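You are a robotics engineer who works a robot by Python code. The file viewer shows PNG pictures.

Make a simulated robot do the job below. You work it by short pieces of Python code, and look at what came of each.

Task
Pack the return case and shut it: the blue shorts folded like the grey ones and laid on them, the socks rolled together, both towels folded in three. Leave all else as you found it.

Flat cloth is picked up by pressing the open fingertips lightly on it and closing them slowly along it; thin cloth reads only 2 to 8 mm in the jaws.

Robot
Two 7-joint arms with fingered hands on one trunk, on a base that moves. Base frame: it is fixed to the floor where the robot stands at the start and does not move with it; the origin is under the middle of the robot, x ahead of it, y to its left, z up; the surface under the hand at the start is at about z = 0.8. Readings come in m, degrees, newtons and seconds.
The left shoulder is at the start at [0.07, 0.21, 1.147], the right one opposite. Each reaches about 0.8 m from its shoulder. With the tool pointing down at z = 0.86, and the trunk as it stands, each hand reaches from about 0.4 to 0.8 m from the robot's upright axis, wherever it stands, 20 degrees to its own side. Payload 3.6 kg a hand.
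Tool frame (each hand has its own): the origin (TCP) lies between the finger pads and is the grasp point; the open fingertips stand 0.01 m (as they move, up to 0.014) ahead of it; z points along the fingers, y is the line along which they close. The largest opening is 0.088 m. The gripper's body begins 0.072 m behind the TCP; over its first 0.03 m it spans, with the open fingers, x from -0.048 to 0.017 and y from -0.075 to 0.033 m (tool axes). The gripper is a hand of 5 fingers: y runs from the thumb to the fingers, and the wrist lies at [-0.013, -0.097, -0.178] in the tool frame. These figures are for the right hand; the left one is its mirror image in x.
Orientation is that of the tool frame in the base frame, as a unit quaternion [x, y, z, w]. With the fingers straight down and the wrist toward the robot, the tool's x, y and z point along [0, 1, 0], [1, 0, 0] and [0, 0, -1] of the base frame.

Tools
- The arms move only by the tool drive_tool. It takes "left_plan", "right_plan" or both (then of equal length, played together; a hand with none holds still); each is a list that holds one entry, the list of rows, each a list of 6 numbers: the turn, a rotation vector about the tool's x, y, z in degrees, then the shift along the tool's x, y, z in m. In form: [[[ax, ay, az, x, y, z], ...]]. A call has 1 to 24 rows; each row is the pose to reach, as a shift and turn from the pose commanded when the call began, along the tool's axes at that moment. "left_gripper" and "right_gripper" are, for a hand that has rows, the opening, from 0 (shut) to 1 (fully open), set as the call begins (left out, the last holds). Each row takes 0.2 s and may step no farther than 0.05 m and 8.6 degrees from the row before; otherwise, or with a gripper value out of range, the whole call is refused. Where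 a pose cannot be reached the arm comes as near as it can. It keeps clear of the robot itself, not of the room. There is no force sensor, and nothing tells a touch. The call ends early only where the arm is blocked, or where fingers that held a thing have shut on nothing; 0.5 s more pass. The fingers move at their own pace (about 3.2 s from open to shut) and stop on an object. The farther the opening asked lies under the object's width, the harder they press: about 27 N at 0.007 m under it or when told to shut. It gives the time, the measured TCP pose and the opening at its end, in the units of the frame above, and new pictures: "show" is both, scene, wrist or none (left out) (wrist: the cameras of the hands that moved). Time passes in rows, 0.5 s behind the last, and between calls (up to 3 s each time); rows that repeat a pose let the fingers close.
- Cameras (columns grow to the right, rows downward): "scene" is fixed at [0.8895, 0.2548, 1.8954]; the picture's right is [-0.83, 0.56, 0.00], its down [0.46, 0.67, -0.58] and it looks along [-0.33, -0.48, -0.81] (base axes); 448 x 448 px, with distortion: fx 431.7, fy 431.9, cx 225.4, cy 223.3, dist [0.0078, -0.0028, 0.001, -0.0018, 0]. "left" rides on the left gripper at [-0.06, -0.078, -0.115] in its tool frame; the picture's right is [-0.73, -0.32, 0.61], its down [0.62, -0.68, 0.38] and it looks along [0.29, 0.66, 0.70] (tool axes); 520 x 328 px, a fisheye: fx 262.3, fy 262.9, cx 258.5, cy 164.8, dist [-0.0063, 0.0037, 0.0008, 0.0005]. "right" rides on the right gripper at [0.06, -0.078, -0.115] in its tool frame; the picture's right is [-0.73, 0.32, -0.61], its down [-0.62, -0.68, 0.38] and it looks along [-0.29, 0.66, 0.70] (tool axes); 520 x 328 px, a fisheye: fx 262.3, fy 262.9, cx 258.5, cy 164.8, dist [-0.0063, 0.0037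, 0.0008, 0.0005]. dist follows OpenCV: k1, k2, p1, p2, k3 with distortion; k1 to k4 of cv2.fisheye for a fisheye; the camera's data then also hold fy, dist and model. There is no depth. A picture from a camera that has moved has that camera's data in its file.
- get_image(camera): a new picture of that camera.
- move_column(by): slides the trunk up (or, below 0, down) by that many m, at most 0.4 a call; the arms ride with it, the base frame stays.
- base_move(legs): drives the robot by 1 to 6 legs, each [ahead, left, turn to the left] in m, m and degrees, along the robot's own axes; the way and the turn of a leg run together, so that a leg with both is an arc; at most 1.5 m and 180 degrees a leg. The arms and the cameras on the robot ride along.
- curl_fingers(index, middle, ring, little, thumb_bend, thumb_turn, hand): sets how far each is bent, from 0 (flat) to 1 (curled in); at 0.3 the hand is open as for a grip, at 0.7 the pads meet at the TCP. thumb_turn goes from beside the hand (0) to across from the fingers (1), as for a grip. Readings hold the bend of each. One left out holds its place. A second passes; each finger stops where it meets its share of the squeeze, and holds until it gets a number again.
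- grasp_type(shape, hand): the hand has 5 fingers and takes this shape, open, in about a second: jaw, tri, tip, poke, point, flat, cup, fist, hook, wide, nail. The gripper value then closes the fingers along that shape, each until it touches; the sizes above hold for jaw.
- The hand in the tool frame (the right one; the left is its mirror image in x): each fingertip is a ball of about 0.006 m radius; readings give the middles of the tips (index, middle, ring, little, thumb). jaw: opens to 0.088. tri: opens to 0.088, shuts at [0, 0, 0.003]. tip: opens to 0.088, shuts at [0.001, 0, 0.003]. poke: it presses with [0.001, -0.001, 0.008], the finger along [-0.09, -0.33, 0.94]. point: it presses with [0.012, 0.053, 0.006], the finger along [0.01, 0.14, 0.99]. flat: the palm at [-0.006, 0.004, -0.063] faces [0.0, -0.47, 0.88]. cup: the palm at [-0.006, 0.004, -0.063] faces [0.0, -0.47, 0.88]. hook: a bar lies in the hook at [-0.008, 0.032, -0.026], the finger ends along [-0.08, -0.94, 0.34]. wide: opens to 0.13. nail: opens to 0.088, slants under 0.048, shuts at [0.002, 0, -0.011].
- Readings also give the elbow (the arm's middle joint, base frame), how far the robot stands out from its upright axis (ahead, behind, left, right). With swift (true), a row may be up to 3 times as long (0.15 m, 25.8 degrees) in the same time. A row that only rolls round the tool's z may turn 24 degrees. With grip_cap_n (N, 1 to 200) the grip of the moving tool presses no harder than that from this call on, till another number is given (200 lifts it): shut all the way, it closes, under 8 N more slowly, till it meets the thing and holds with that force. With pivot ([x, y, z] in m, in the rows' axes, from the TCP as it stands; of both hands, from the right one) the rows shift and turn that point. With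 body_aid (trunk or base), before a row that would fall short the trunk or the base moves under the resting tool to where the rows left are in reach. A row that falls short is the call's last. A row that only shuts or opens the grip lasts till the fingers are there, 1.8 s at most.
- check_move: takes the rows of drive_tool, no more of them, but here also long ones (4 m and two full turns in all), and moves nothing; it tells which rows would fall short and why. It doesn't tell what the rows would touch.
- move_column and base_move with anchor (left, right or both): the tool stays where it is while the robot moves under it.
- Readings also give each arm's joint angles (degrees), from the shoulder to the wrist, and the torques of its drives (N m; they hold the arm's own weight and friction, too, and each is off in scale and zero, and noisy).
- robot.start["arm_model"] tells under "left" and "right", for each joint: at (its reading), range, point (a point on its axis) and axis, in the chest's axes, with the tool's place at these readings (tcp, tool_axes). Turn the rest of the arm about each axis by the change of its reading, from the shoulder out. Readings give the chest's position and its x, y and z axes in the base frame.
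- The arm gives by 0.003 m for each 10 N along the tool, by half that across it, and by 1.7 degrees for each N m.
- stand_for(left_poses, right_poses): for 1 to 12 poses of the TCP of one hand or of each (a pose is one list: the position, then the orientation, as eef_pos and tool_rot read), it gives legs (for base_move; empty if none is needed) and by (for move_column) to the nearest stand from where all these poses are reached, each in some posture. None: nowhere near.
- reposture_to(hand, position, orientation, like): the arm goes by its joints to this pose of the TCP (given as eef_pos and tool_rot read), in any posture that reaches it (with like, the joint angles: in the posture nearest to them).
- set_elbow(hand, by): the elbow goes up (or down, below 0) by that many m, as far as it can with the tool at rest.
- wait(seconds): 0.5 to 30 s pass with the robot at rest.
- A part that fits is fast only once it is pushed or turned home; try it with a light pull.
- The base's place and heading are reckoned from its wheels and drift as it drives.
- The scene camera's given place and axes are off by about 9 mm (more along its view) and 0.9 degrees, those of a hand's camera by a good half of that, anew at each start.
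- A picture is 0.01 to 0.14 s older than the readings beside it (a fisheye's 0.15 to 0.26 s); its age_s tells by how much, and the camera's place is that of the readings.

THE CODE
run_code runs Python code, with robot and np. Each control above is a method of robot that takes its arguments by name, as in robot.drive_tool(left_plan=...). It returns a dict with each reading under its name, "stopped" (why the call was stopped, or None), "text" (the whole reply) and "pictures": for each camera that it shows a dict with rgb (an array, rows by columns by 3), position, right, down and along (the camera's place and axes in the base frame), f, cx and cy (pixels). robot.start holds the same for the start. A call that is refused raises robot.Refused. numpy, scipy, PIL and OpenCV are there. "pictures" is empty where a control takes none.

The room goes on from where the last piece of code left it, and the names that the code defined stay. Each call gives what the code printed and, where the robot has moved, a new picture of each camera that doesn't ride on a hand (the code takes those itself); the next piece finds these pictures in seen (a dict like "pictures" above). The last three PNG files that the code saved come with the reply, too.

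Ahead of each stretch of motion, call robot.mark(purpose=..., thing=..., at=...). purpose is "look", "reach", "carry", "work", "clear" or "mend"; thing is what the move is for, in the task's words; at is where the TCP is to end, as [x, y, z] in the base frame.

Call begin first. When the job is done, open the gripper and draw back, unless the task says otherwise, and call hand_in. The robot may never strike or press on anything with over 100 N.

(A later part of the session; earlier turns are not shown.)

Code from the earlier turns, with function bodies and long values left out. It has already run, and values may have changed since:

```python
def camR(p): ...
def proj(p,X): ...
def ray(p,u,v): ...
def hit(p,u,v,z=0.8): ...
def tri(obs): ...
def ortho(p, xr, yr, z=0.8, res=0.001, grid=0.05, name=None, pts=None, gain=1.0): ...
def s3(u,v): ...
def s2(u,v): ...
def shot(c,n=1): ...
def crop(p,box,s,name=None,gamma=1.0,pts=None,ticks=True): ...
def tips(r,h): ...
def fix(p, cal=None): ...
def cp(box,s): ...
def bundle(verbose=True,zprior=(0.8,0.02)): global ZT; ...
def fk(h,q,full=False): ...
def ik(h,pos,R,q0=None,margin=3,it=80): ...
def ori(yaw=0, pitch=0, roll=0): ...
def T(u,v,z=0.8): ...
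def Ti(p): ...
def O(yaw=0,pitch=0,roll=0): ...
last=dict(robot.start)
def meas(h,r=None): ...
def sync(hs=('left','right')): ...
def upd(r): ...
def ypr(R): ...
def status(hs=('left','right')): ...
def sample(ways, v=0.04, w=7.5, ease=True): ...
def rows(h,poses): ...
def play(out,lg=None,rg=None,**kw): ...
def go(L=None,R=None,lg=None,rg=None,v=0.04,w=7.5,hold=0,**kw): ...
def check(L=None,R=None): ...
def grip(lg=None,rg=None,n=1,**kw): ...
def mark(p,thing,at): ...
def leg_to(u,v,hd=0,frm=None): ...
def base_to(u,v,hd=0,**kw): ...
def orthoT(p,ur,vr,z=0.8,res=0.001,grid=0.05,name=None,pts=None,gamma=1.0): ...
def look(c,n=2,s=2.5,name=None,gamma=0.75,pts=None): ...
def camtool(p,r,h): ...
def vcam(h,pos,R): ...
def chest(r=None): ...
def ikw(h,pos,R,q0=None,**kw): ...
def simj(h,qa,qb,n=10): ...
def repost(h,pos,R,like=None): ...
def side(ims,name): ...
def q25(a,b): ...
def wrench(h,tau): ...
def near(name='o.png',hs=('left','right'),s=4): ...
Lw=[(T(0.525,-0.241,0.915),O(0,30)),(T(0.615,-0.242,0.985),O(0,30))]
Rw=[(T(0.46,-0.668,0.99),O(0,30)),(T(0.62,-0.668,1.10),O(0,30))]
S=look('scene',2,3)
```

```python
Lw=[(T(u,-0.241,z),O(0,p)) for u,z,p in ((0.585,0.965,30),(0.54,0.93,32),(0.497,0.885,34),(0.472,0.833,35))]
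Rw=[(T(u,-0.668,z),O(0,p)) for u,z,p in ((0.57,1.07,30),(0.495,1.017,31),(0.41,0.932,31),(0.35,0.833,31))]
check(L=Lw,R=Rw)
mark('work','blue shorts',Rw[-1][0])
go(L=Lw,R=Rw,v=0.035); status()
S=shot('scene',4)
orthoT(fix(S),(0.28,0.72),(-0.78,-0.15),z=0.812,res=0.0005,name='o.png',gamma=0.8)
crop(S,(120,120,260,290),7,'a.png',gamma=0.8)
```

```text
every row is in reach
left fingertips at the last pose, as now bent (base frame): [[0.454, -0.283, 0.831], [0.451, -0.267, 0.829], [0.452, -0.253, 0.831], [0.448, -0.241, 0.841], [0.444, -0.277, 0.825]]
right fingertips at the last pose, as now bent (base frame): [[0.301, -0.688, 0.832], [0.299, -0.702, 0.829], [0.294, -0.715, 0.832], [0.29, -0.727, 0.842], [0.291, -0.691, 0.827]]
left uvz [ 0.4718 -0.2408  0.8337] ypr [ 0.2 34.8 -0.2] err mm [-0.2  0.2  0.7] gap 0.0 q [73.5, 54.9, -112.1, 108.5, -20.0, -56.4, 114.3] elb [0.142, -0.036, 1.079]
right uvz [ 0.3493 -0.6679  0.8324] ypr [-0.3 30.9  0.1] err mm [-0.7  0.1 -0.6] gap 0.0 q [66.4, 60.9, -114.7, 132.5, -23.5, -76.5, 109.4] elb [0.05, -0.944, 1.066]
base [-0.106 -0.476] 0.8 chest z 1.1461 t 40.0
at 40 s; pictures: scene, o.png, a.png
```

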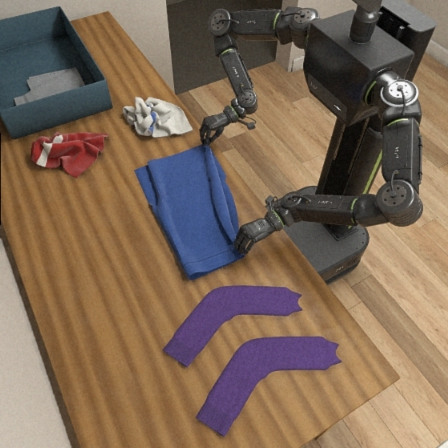

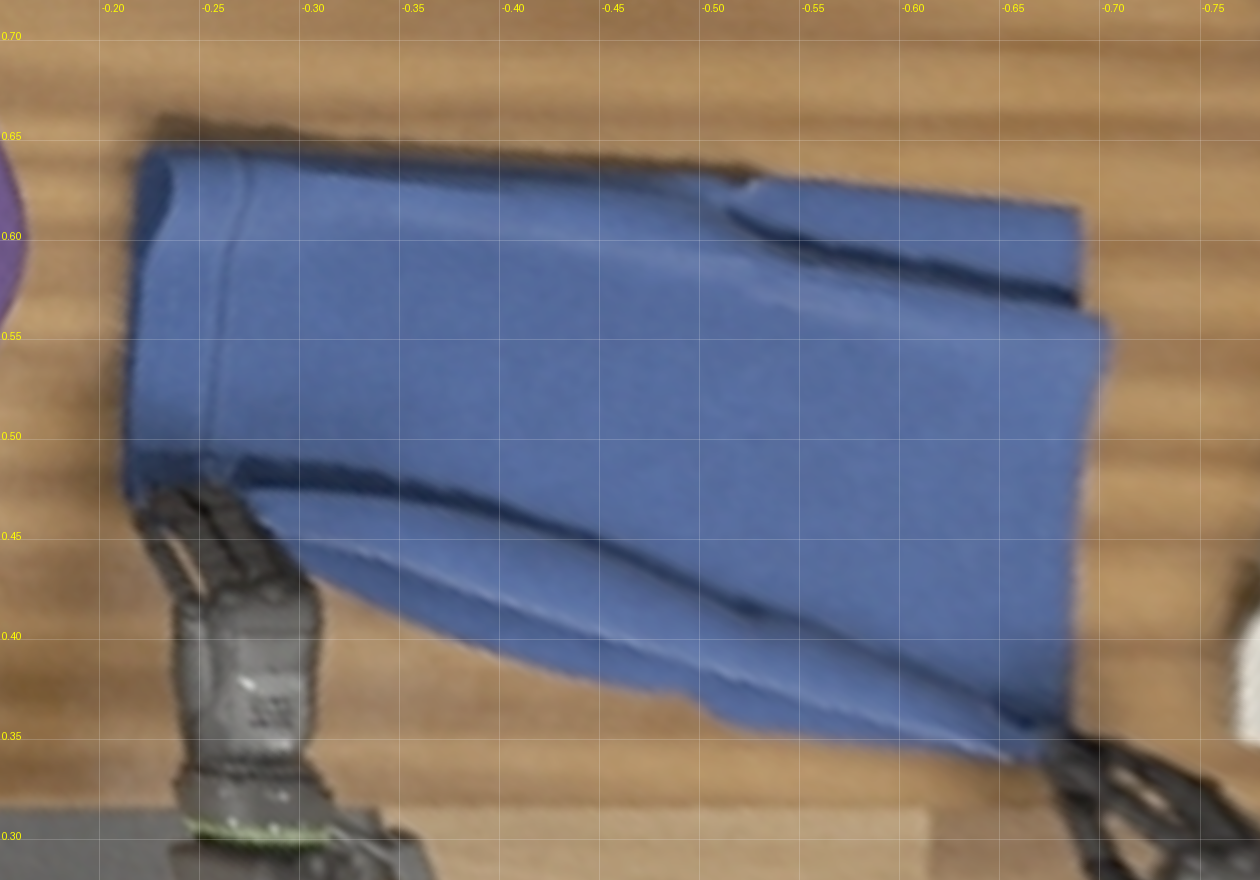

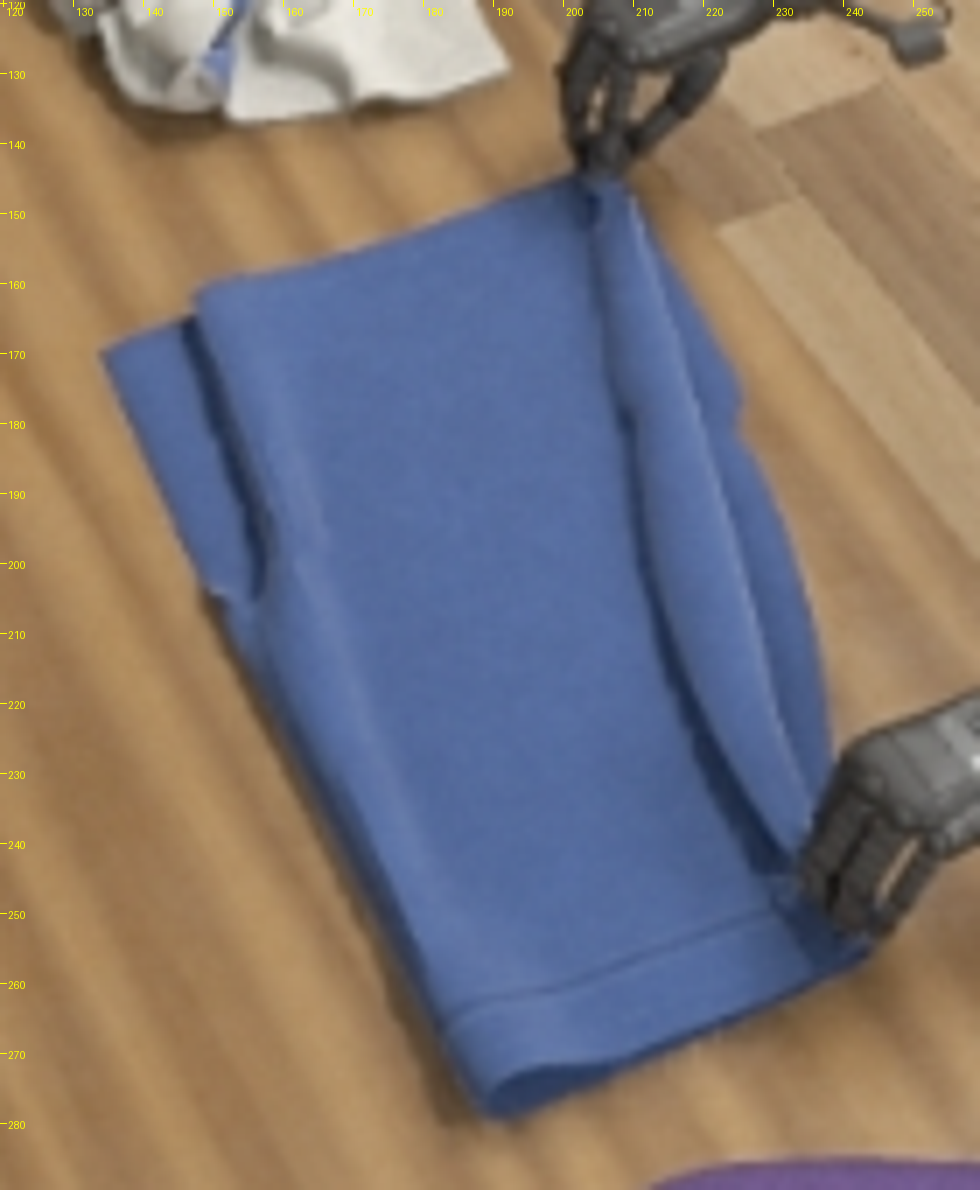

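```python
mark('clear','blue shorts',T(0.36,-0.668,0.92))
grip(0.35,0.35)
go(L=[(T(0.465,-0.235,0.86),O(0,30)),(T(0.46,-0.215,0.93),O(-5,15))],R=[(T(0.345,-0.672,0.86),O(0,26)),(T(0.37,-0.69,0.93),O(5,10))],v=0.03); status()
S=shot('scene',4)
orthoT(fix(S),(0.25,0.72),(-0.78,-0.15),z=0.812,res=0.0005,name='o.png',gamma=0.8)
crop(S,(120,120,260,290),7,'a.png',gamma=0.8)
```

```text
left uvz [ 0.4596 -0.2147  0.9303] ypr [-5.  15.   0.1] err mm [-0.4  0.3  0.3] gap 0.0322 q [102.5, 63.3, -118.0, 114.6, 34.9, -43.8, 75.0] elb [0.116, -0.008, 1.167]
right uvz [ 0.37   -0.6894  0.9308] ypr [ 5.  10.1  0.2] err mm [-0.   0.6  0.8] gap 0.0307 q [93.1, 70.6, -106.1, 134.8, 34.9, -61.8, 77.0] elb [0.024, -0.967, 1.1451]
base [-0.106 -0.476] 0.8 chest z 1.1459 t 43.0
at 43 s; pictures: scene, o.png, a.png
```

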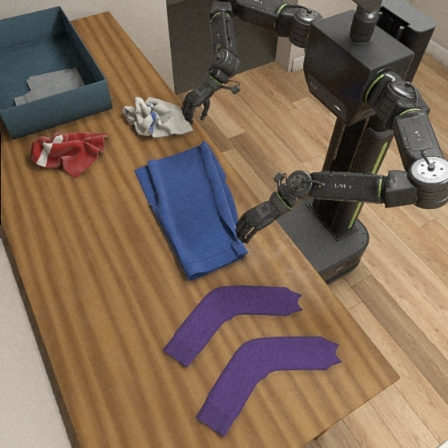

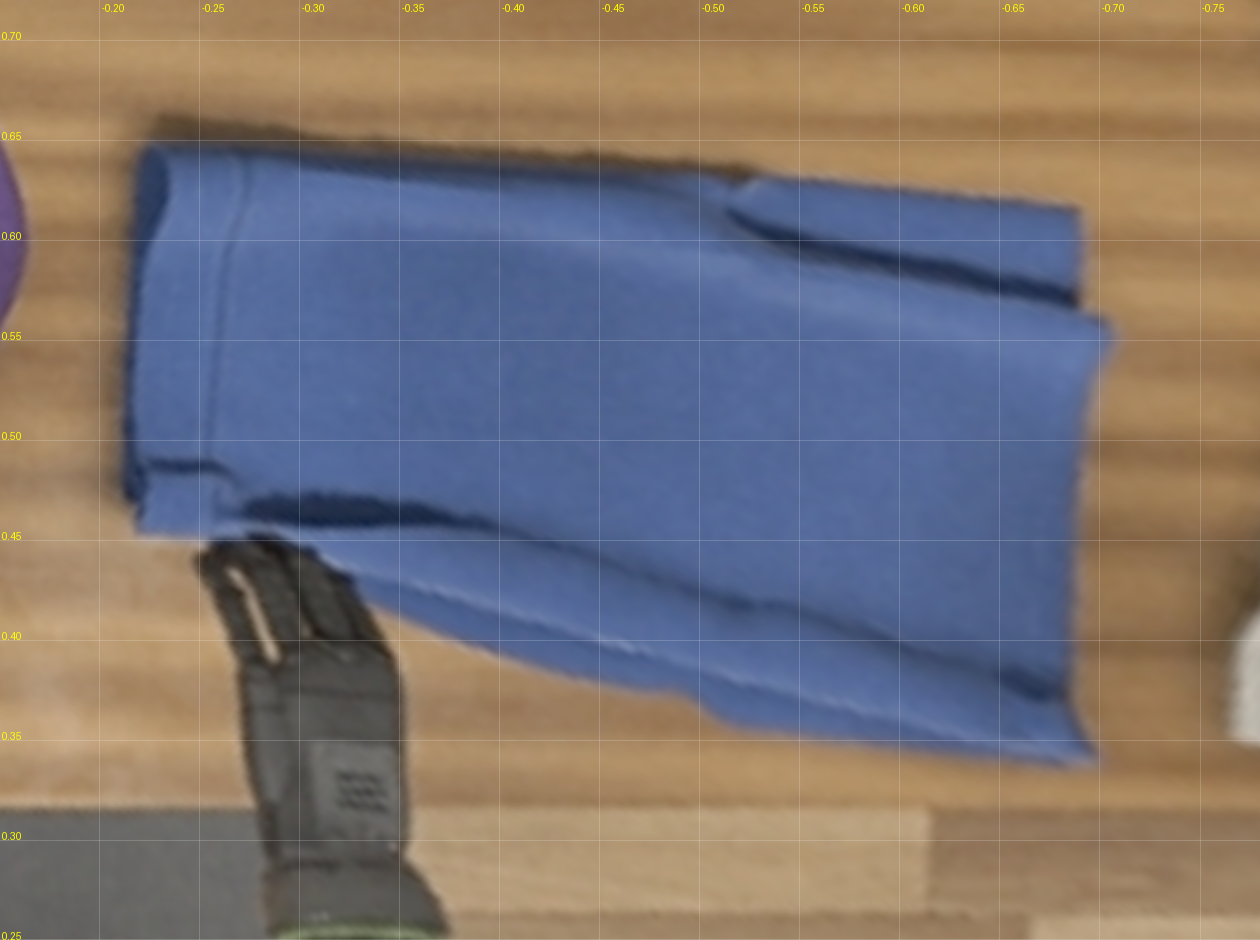

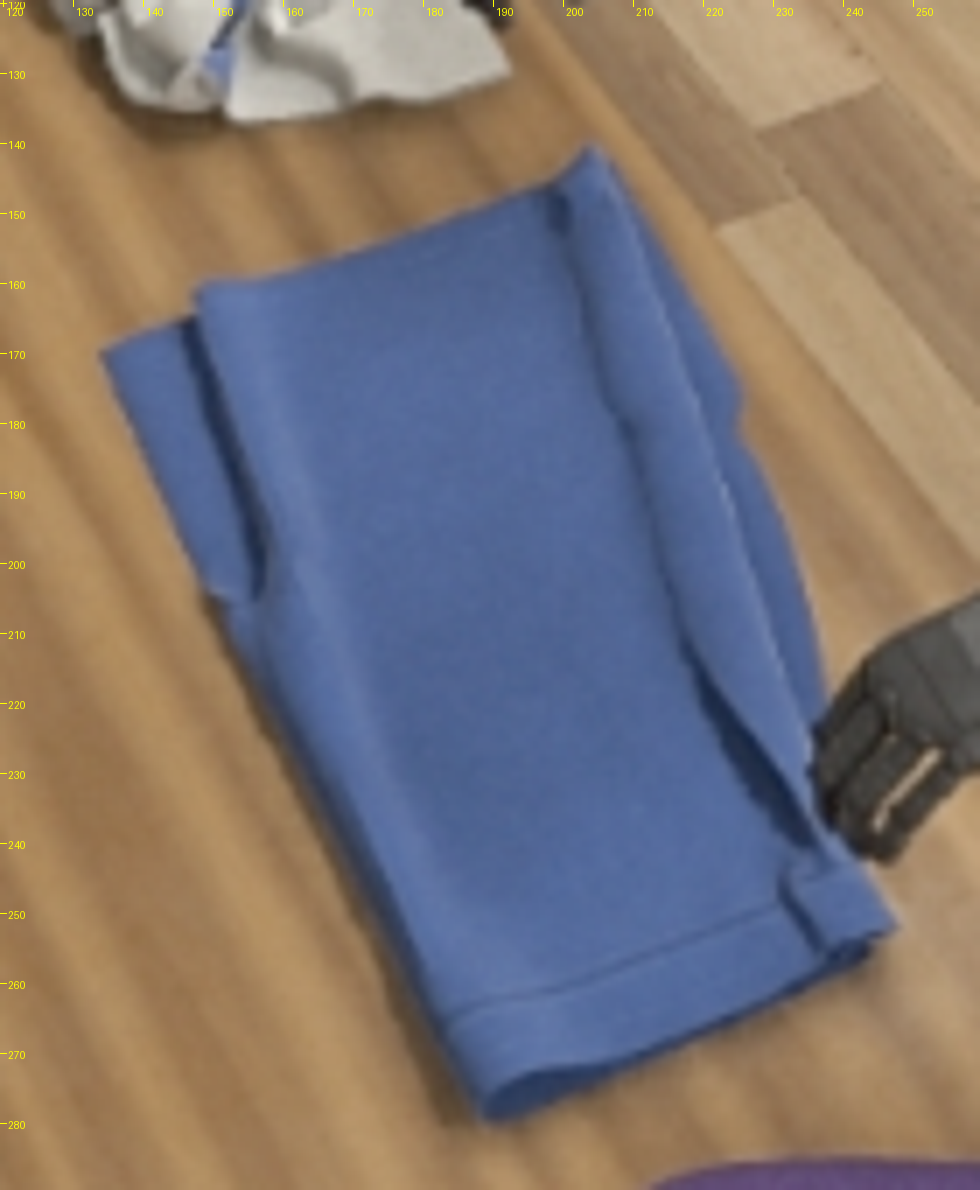

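```python
L5=look('left',3);R5=look('right',3)
```

```text
at 43 s; pictures: left.png, right.png
```

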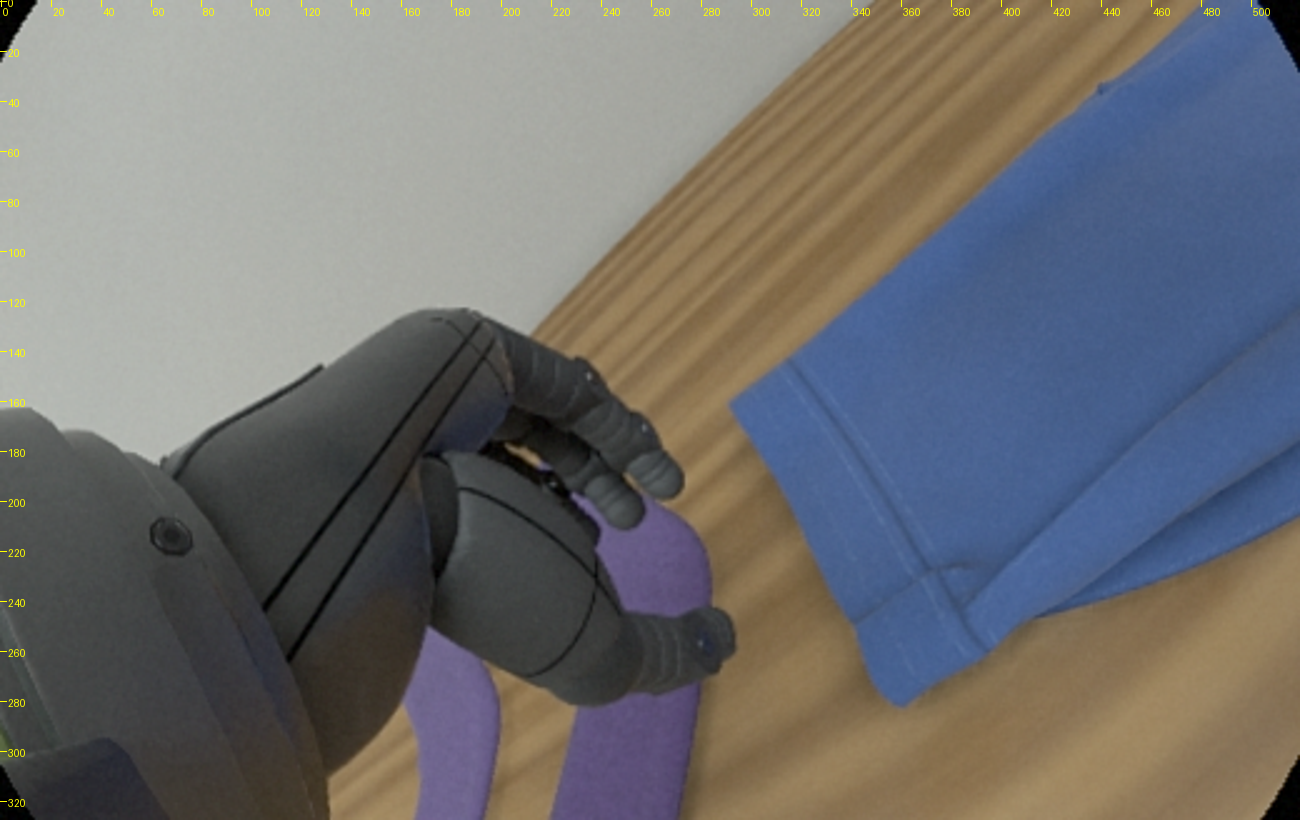

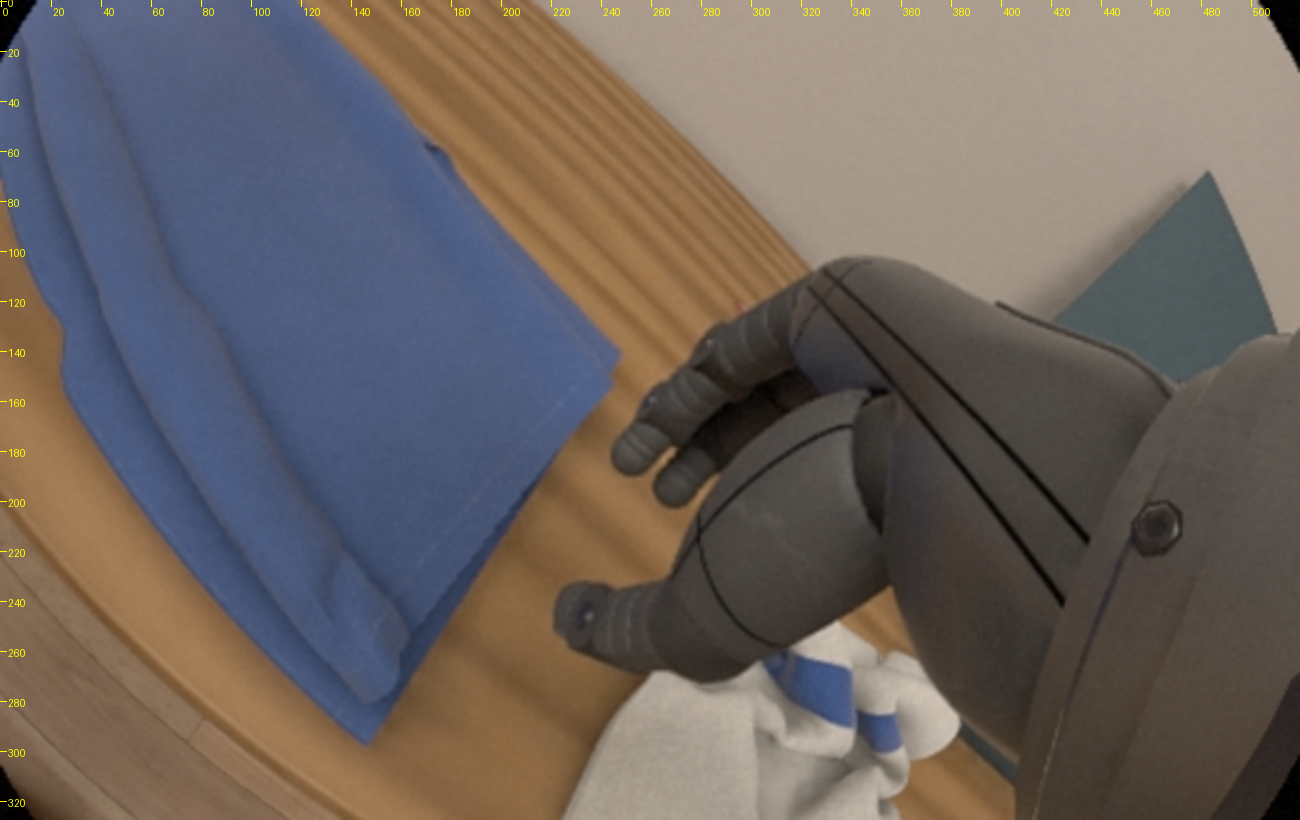

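```python
Sf=fix(S);Rf=fix(R5);Lf=fix(L5)
for nm,a,b in [('low inner',(133.7,169.7),(622,353)),('low outer',(206.7,142.3),(368,745)),('top inner',(147.3,160.8),(612,385)),('lens hem',(199,146.8),(408,635)),('notch',(209.3,177.8),(185,297)),('low notch',(225.5,176.5),(65,385)),('crotch',(148.7,203.8),(440,147))]:
    X,res=tri([(Sf,*a),(Rf,*q25(*b))]); print(nm,Ti(X).round(3),res,Ti(hit(Sf,*a,0.805)).round(3),Ti(hit(Rf,*q25(*b),0.805)).round(3))
for nm,a,b in [('waist top near',(247.5,252),(900,707)),('waist fold',(187,277),(729,404)),('crotch',(148.7,203.8),(1101,88))]:
    X,res=tri([(Sf,*a),(Lf,*q25(*b))]); print(nm,Ti(X).round(3),res)
print(Ti(tri([(Rf,*q25(440,147)),(Lf,*q25(1101,88))])[0]))
# lid corner
print(Ti(hit(Rf,*q25(1208,171),1.3)))
```

```text
low inner [ 0.614 -0.696  0.804] [0.0011 0.0011] [ 0.614 -0.697  0.805] [ 0.612 -0.694  0.805]
low outer [ 0.333 -0.693  0.803] [0.0005 0.0005] [ 0.333 -0.69   0.805] [ 0.333 -0.693  0.805]
top inner [ 0.561 -0.697  0.82 ] [0.0007 0.0007] [ 0.557 -0.712  0.805] [ 0.58  -0.7    0.805]
lens hem [ 0.372 -0.681  0.812] [0.0026 0.0026] [ 0.368 -0.684  0.805] [ 0.377 -0.684  0.805]
notch [ 0.412 -0.529  0.815] [0.0002 0.0002] [ 0.408 -0.536  0.805] [ 0.418 -0.523  0.805]
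low notch [ 0.354 -0.521  0.797] [0.0004 0.0004] [ 0.358 -0.514  0.805] [ 0.351 -0.526  0.805]
crotch [ 0.631 -0.521  0.815] [0.0059 0.0059] [ 0.631 -0.535  0.805] [ 0.64  -0.512  0.805]
waist top near [ 0.452 -0.217  0.81 ] [0.0027 0.0027]
waist fold [ 0.648 -0.226  0.82 ] [0.0033 0.0033]
crotch [ 0.633 -0.528  0.809] [0.0034 0.0034]
[ 0.62504214 -0.51747249  0.814     ]
[ 1.04111958 -1.03877327  1.3       ]
at 43 s; pictures: none, as the robot has not moved
```

```python
def at(pt,target,R): return (np.array(target)-R@np.array(pt),R)
fL=[0.007,0.041,0.004]; fR=[-0.007,0.041,0.004]
Rs=O(-15,-15); d=np.array([-0.966,0.257])
def stroke(pt,e,dist):
    e=np.array(e); z=0.8165
    return [at(pt,T(*(e-0.02*d),0.86),Rs),at(pt,T(*(e-0.016*d),z),Rs)],[at(pt,T(*(e+0.3*dist*d),z),Rs),at(pt,T(*(e+0.75*dist*d),z),Rs),at(pt,T(*(e+dist*d),z),Rs),at(pt,T(*(e+(dist+0.005)*d),0.87),Rs)]
La,Lb=stroke(fL,(0.452,-0.40),0.09); Ra,Rb=stroke(fR,(0.39,-0.625),0.095)
check(L=La+Lb,R=Ra+Rb)
for h,w in (('left',La+Lb),('right',Ra+Rb)):
    for p in (w[1],w[4]): print(ikw(h,*p))
```

```text
every row is in reach
left fingertips at the last pose, as now bent (base frame): [[0.308, -0.407, 0.876], [0.313, -0.394, 0.876], [0.319, -0.381, 0.879], [0.326, -0.37, 0.888], [0.27, -0.388, 0.888]]
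right fingertips at the last pose, as now bent (base frame): [[0.232, -0.602, 0.875], [0.228, -0.615, 0.875], [0.225, -0.629, 0.879], [0.224, -0.642, 0.888], [0.192, -0.593, 0.888]]
(array([  95. ,   24.9, -118.8,   92.6,   72.1,  -50.7,   61.9]), np.float64(0.0002), array([ 0.248, -0.152,  1.157]))
(array([  95.4,   37.1, -119.7,  118.9,   56.6,  -58.3,   78.6]), np.float64(0.0), array([ 0.219, -0.094,  1.156]))
(array([  84.3,   43.1, -105.4,  112.6,   55.5,  -74.1,   93.8]), np.float64(0.0), array([ 0.21 , -0.869,  1.114]))
(array([  93.8,   38.4, -120.9,  133.1,   51.1,  -77.3,  119.7]), np.float64(0.0), array([ 0.225, -0.85 ,  1.148]))
at 43 s; pictures: scene
```

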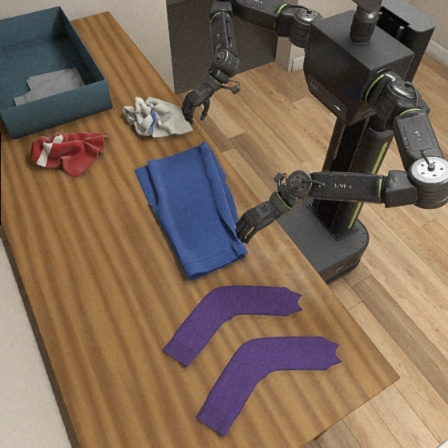

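```python
mark('mend','blue shorts',Rb[2][0])
go(L=La+Lb[:2],R=Ra+Rb[:2],lg=0.8,rg=0.8,v=[0.035,0.018,0.018,0.02]); status()
print(last['left_fingertips'],last['right_fingertips'])
N=near(); S=shot('scene',3); crop(S,(120,110,280,290),6,'a.png',gamma=0.8)
```

```text
left uvz [ 0.347  -0.3796  0.8314] ypr [-15.  -14.8   0. ] err mm [-0.7 -0.2  0.4] gap 0.0685 q [96.3, 34.9, -119.9, 114.8, 59.1, -56.4, 76.5] elb [0.216, -0.122, 1.16]
right uvz [ 0.2859 -0.5893  0.831 ] ypr [-15.1 -14.6  -0.1] err mm [0.1 0.6 0. ] gap 0.071 q [96.7, 38.0, -122.9, 129.9, 52.8, -73.9, 117.6] elb [0.159, -0.865, 1.16]
base [-0.106 -0.476] 0.8 chest z 1.1453 t 46.2
[[-0.0051, 0.041, 0.0033], [0.0087, 0.041, 0.003], [0.0231, 0.0406, 0.0012], [0.0363, 0.0415, -0.0134], [0.0005, -0.043, 0.0028]] [[0.0047, 0.0418, 0.0039], [-0.0086, 0.0414, 0.0037], [-0.0221, 0.041, -0.0005], [-0.0352, 0.0404, -0.0113], [-0.0001, -0.042, 0.0026]]
at 46 s; pictures: scene, o.png, a.png
```

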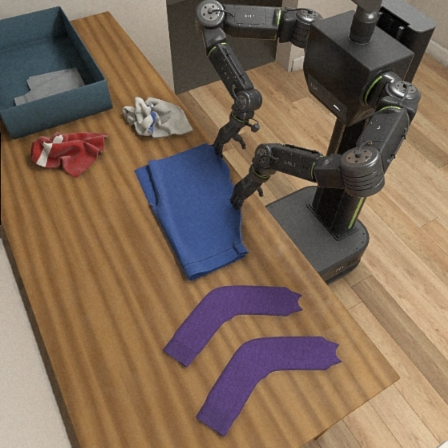

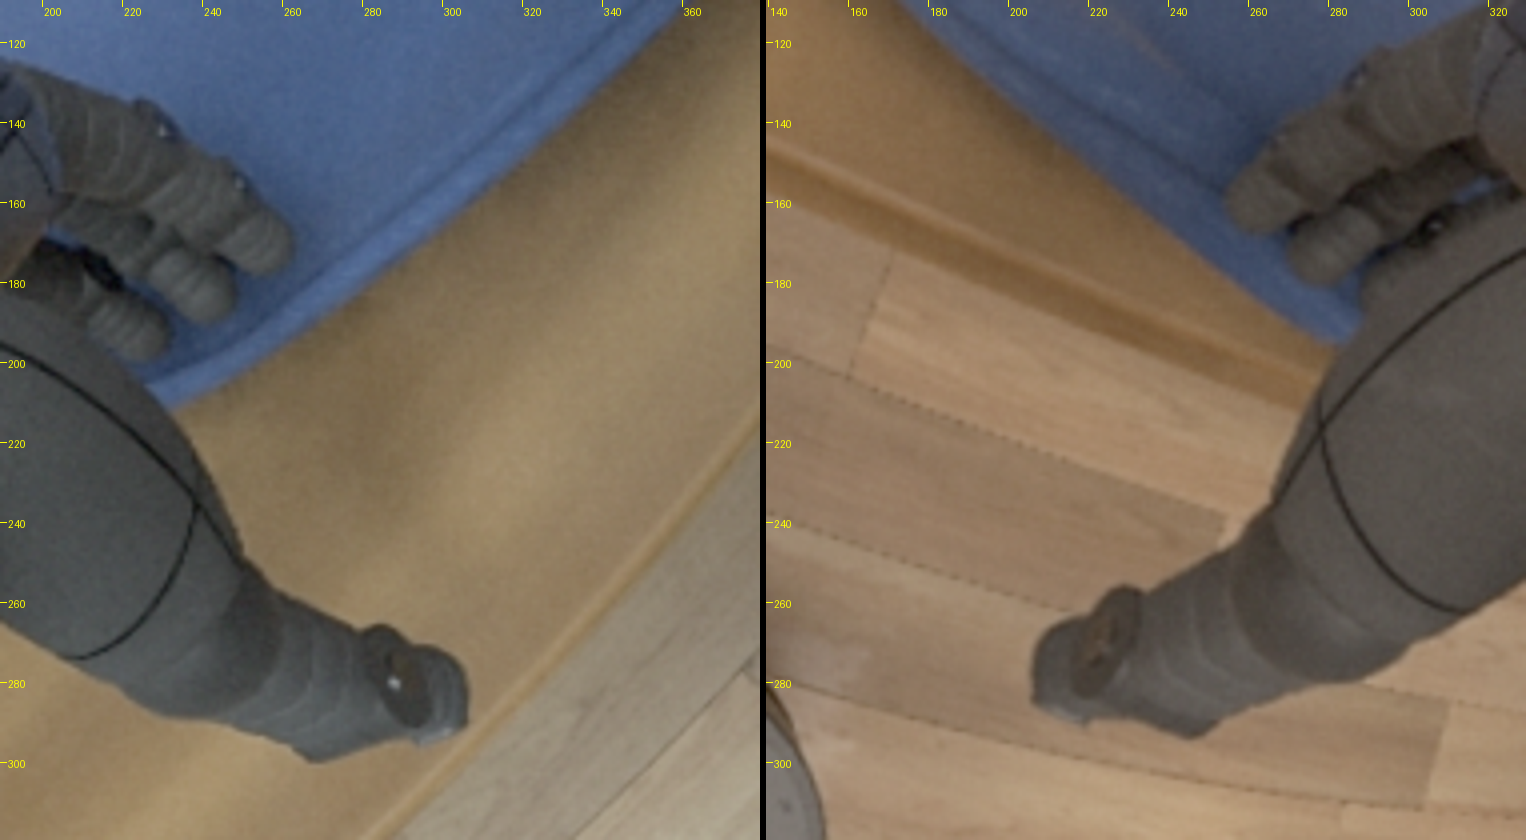

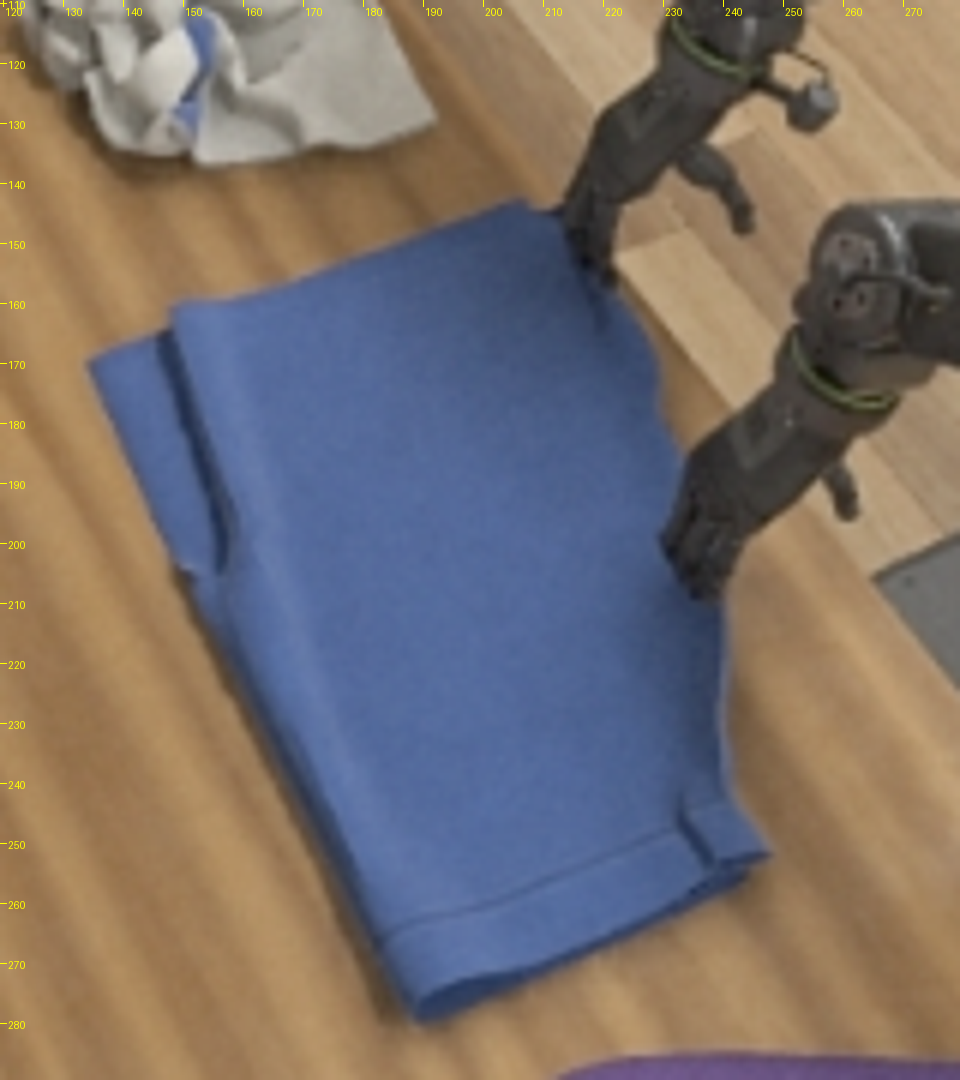

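```python
mark('mend','blue shorts',T(0.55,-0.665,0.88))
go(L=Lb[2:]+[(T(0.38,-0.28,0.93),O(-15,-5)),(T(0.45,-0.20,0.95),O(-15,0))],R=Rb[2:]+[(T(0.40,-0.64,0.90),O(-8,-6)),(T(0.545,-0.668,0.885),O(0,0))],v=[0.02,0.025,0.04,0.04]); status()
S=shot('scene',4); R5=look('right')
orthoT(fix(S),(0.25,0.72),(-0.78,-0.15),z=0.812,res=0.0005,name='o.png',gamma=0.8)
```

```text
left uvz [ 0.4488 -0.1994  0.9507] ypr [-15.1   0.1  -0.1] err mm [-1.2  0.6  0.7] gap 0.0685 q [109.8, 62.3, -117.9, 105.7, 75.2, -45.1, 35.3] elb [0.117, -0.011, 1.189]
right uvz [ 0.5443 -0.6675  0.8853] ypr [-0.1 -0.   0. ] err mm [-0.7  0.5  0.3] gap 0.071 q [100.6, 36.2, -122.1, 83.5, 65.5, -43.1, 65.4] elb [0.163, -0.857, 1.178]
base [-0.106 -0.476] 0.8 chest z 1.1452 t 49.4
at 49 s; pictures: scene, right.png, o.png
```

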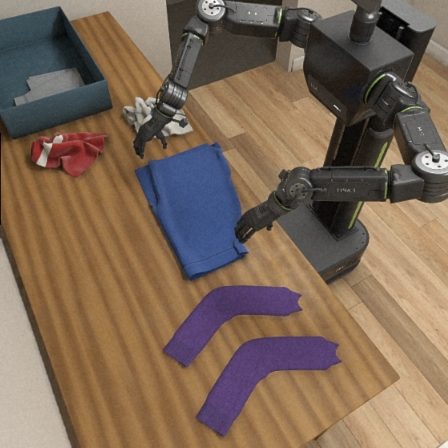

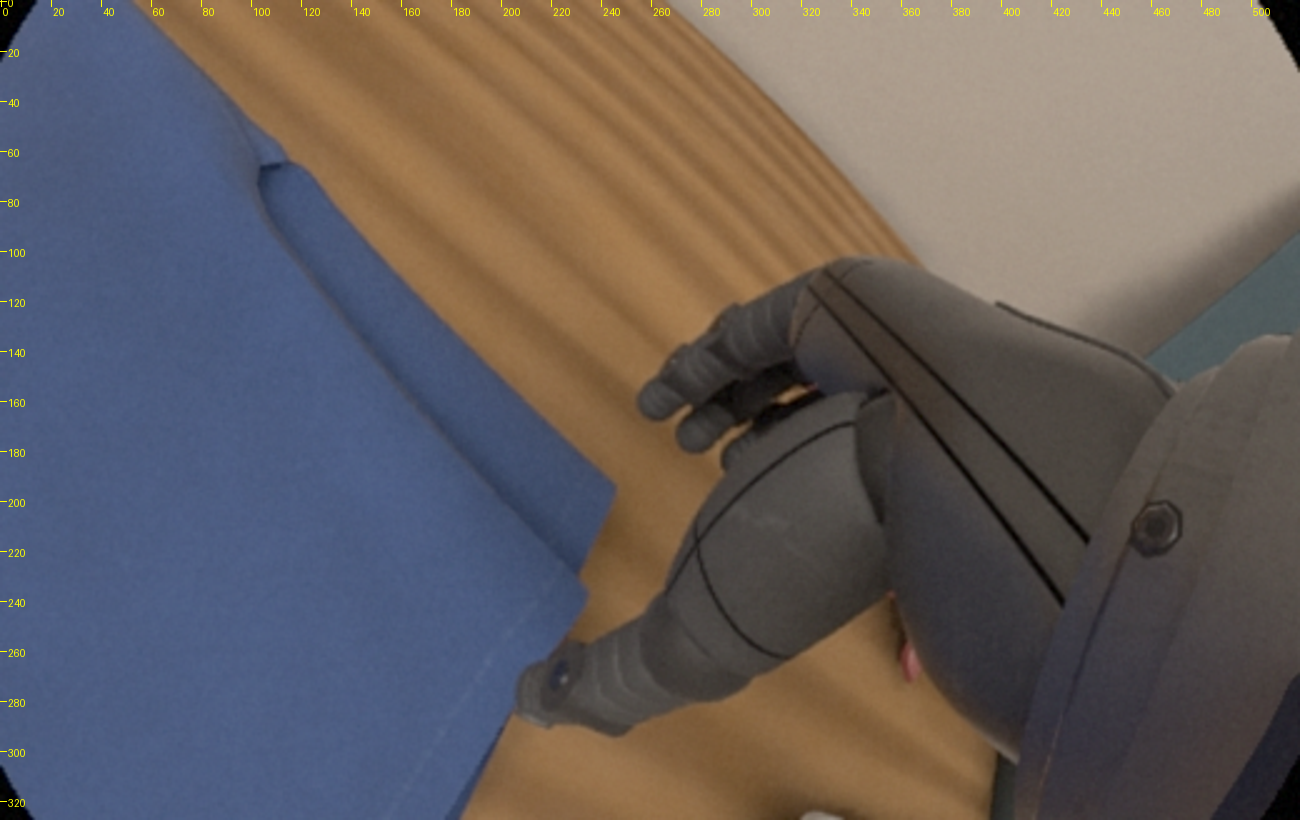

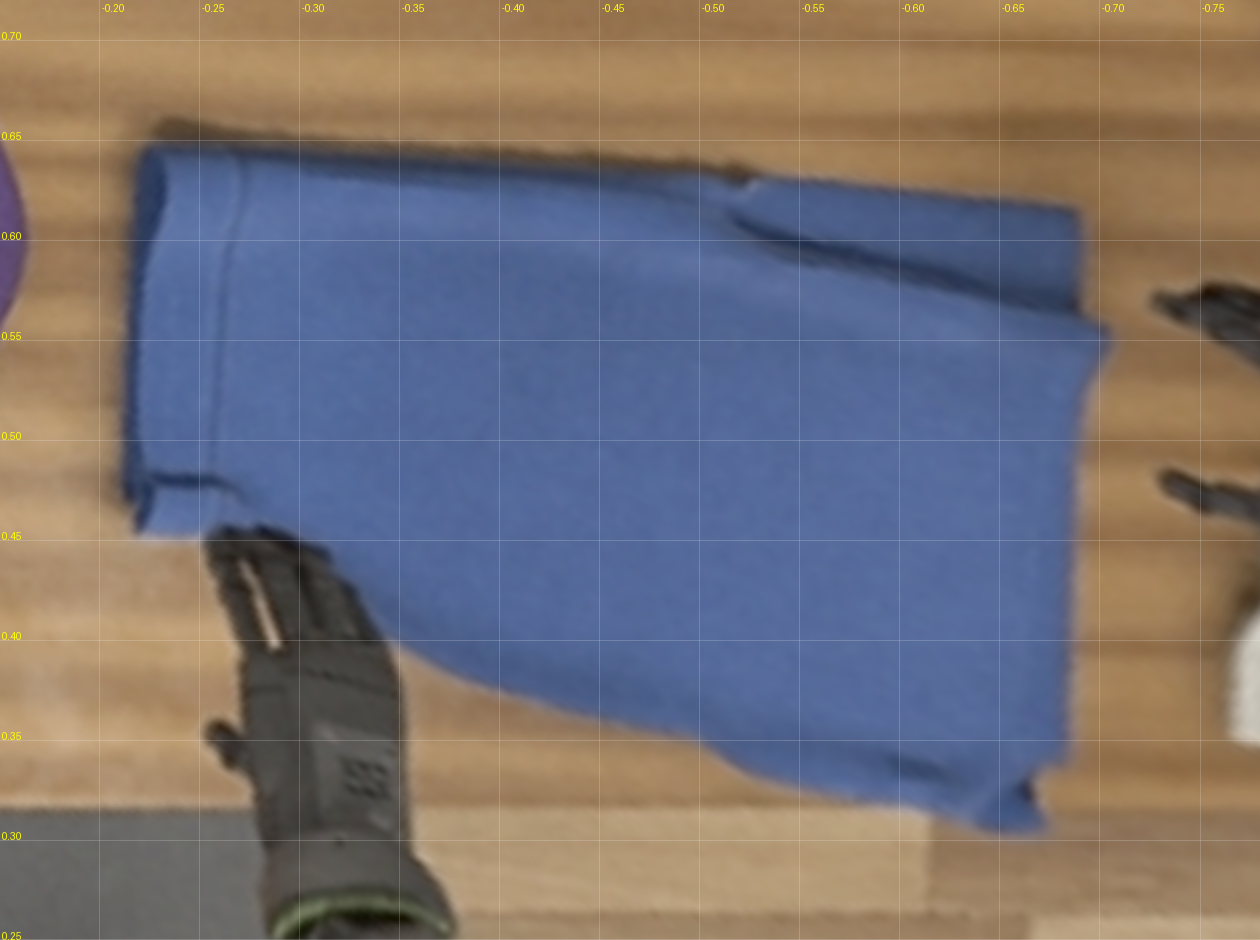

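```python
mark('mend','blue shorts',T(0.55,-0.662,0.82))
go(R=[(T(0.55,-0.662,0.845),O(-8,0)),(T(0.55,-0.662,0.8205),O(-10,0))],rg=0.4,v=[0.02,0.01],hold=1); 
grip(rg=0); status(['right']); print(last['right_fingertips'])
N=near(hs=('right',))
```

```text
right uvz [ 0.55   -0.6616  0.8209] ypr [-9.9 -0.   0.2] err mm [-0.   0.4  0.4] gap 0.0 q [92.8, 30.3, -123.3, 76.8, 57.1, -44.4, 81.6] elb [0.182, -0.83, 1.143]
base [-0.106 -0.476] 0.8 chest z 1.1447 t 54.2
[[0.0051, 0.0013, 0.0026], [-0.0105, 0.0007, 0.0057], [-0.023, -0.0014, 0.0004], [-0.0358, 0.0002, -0.0101], [0.0001, -0.0074, 0.0035]]
at 54 s; pictures: scene, o.png
```

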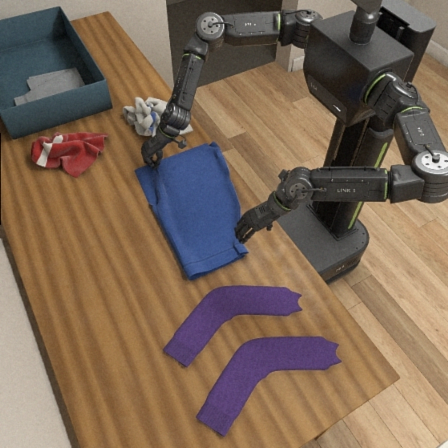

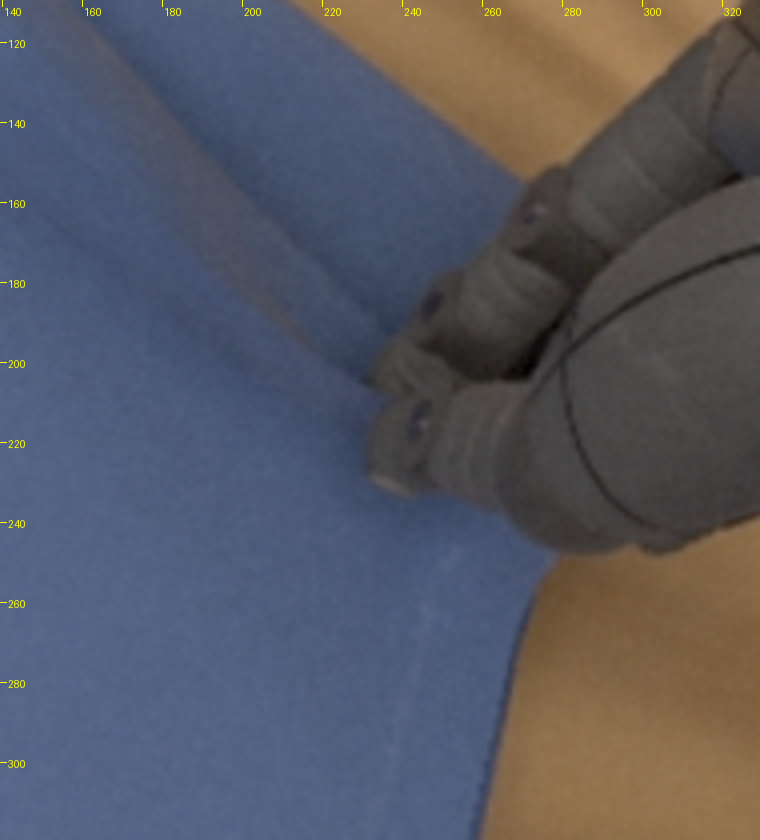

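```python
mark('mend','blue shorts',T(0.585,-0.658,0.84))
go(R=[(T(0.558,-0.661,0.838),O(-10,-3)),(T(0.585,-0.658,0.842),O(-10,-8))],v=0.012); status(['right'])
N=near('a.png',hs=('right',));S=shot('scene',3)
orthoT(fix(S),(0.25,0.72),(-0.78,-0.15),z=0.812,res=0.0005,name='o.png',gamma=0.8)
```

```text
right uvz [ 0.585  -0.6583  0.8421] ypr [-9.8 -8.   0.1] err mm [ 0.  -0.3  0.1] gap 0.0 q [90.5, 23.0, -116.9, 56.3, 80.9, -48.1, 54.4] elb [0.2, -0.794, 1.134]
base [-0.106 -0.476] 0.8 chest z 1.1447 t 55.4
at 55 s; pictures: scene, a.png, o.png
```

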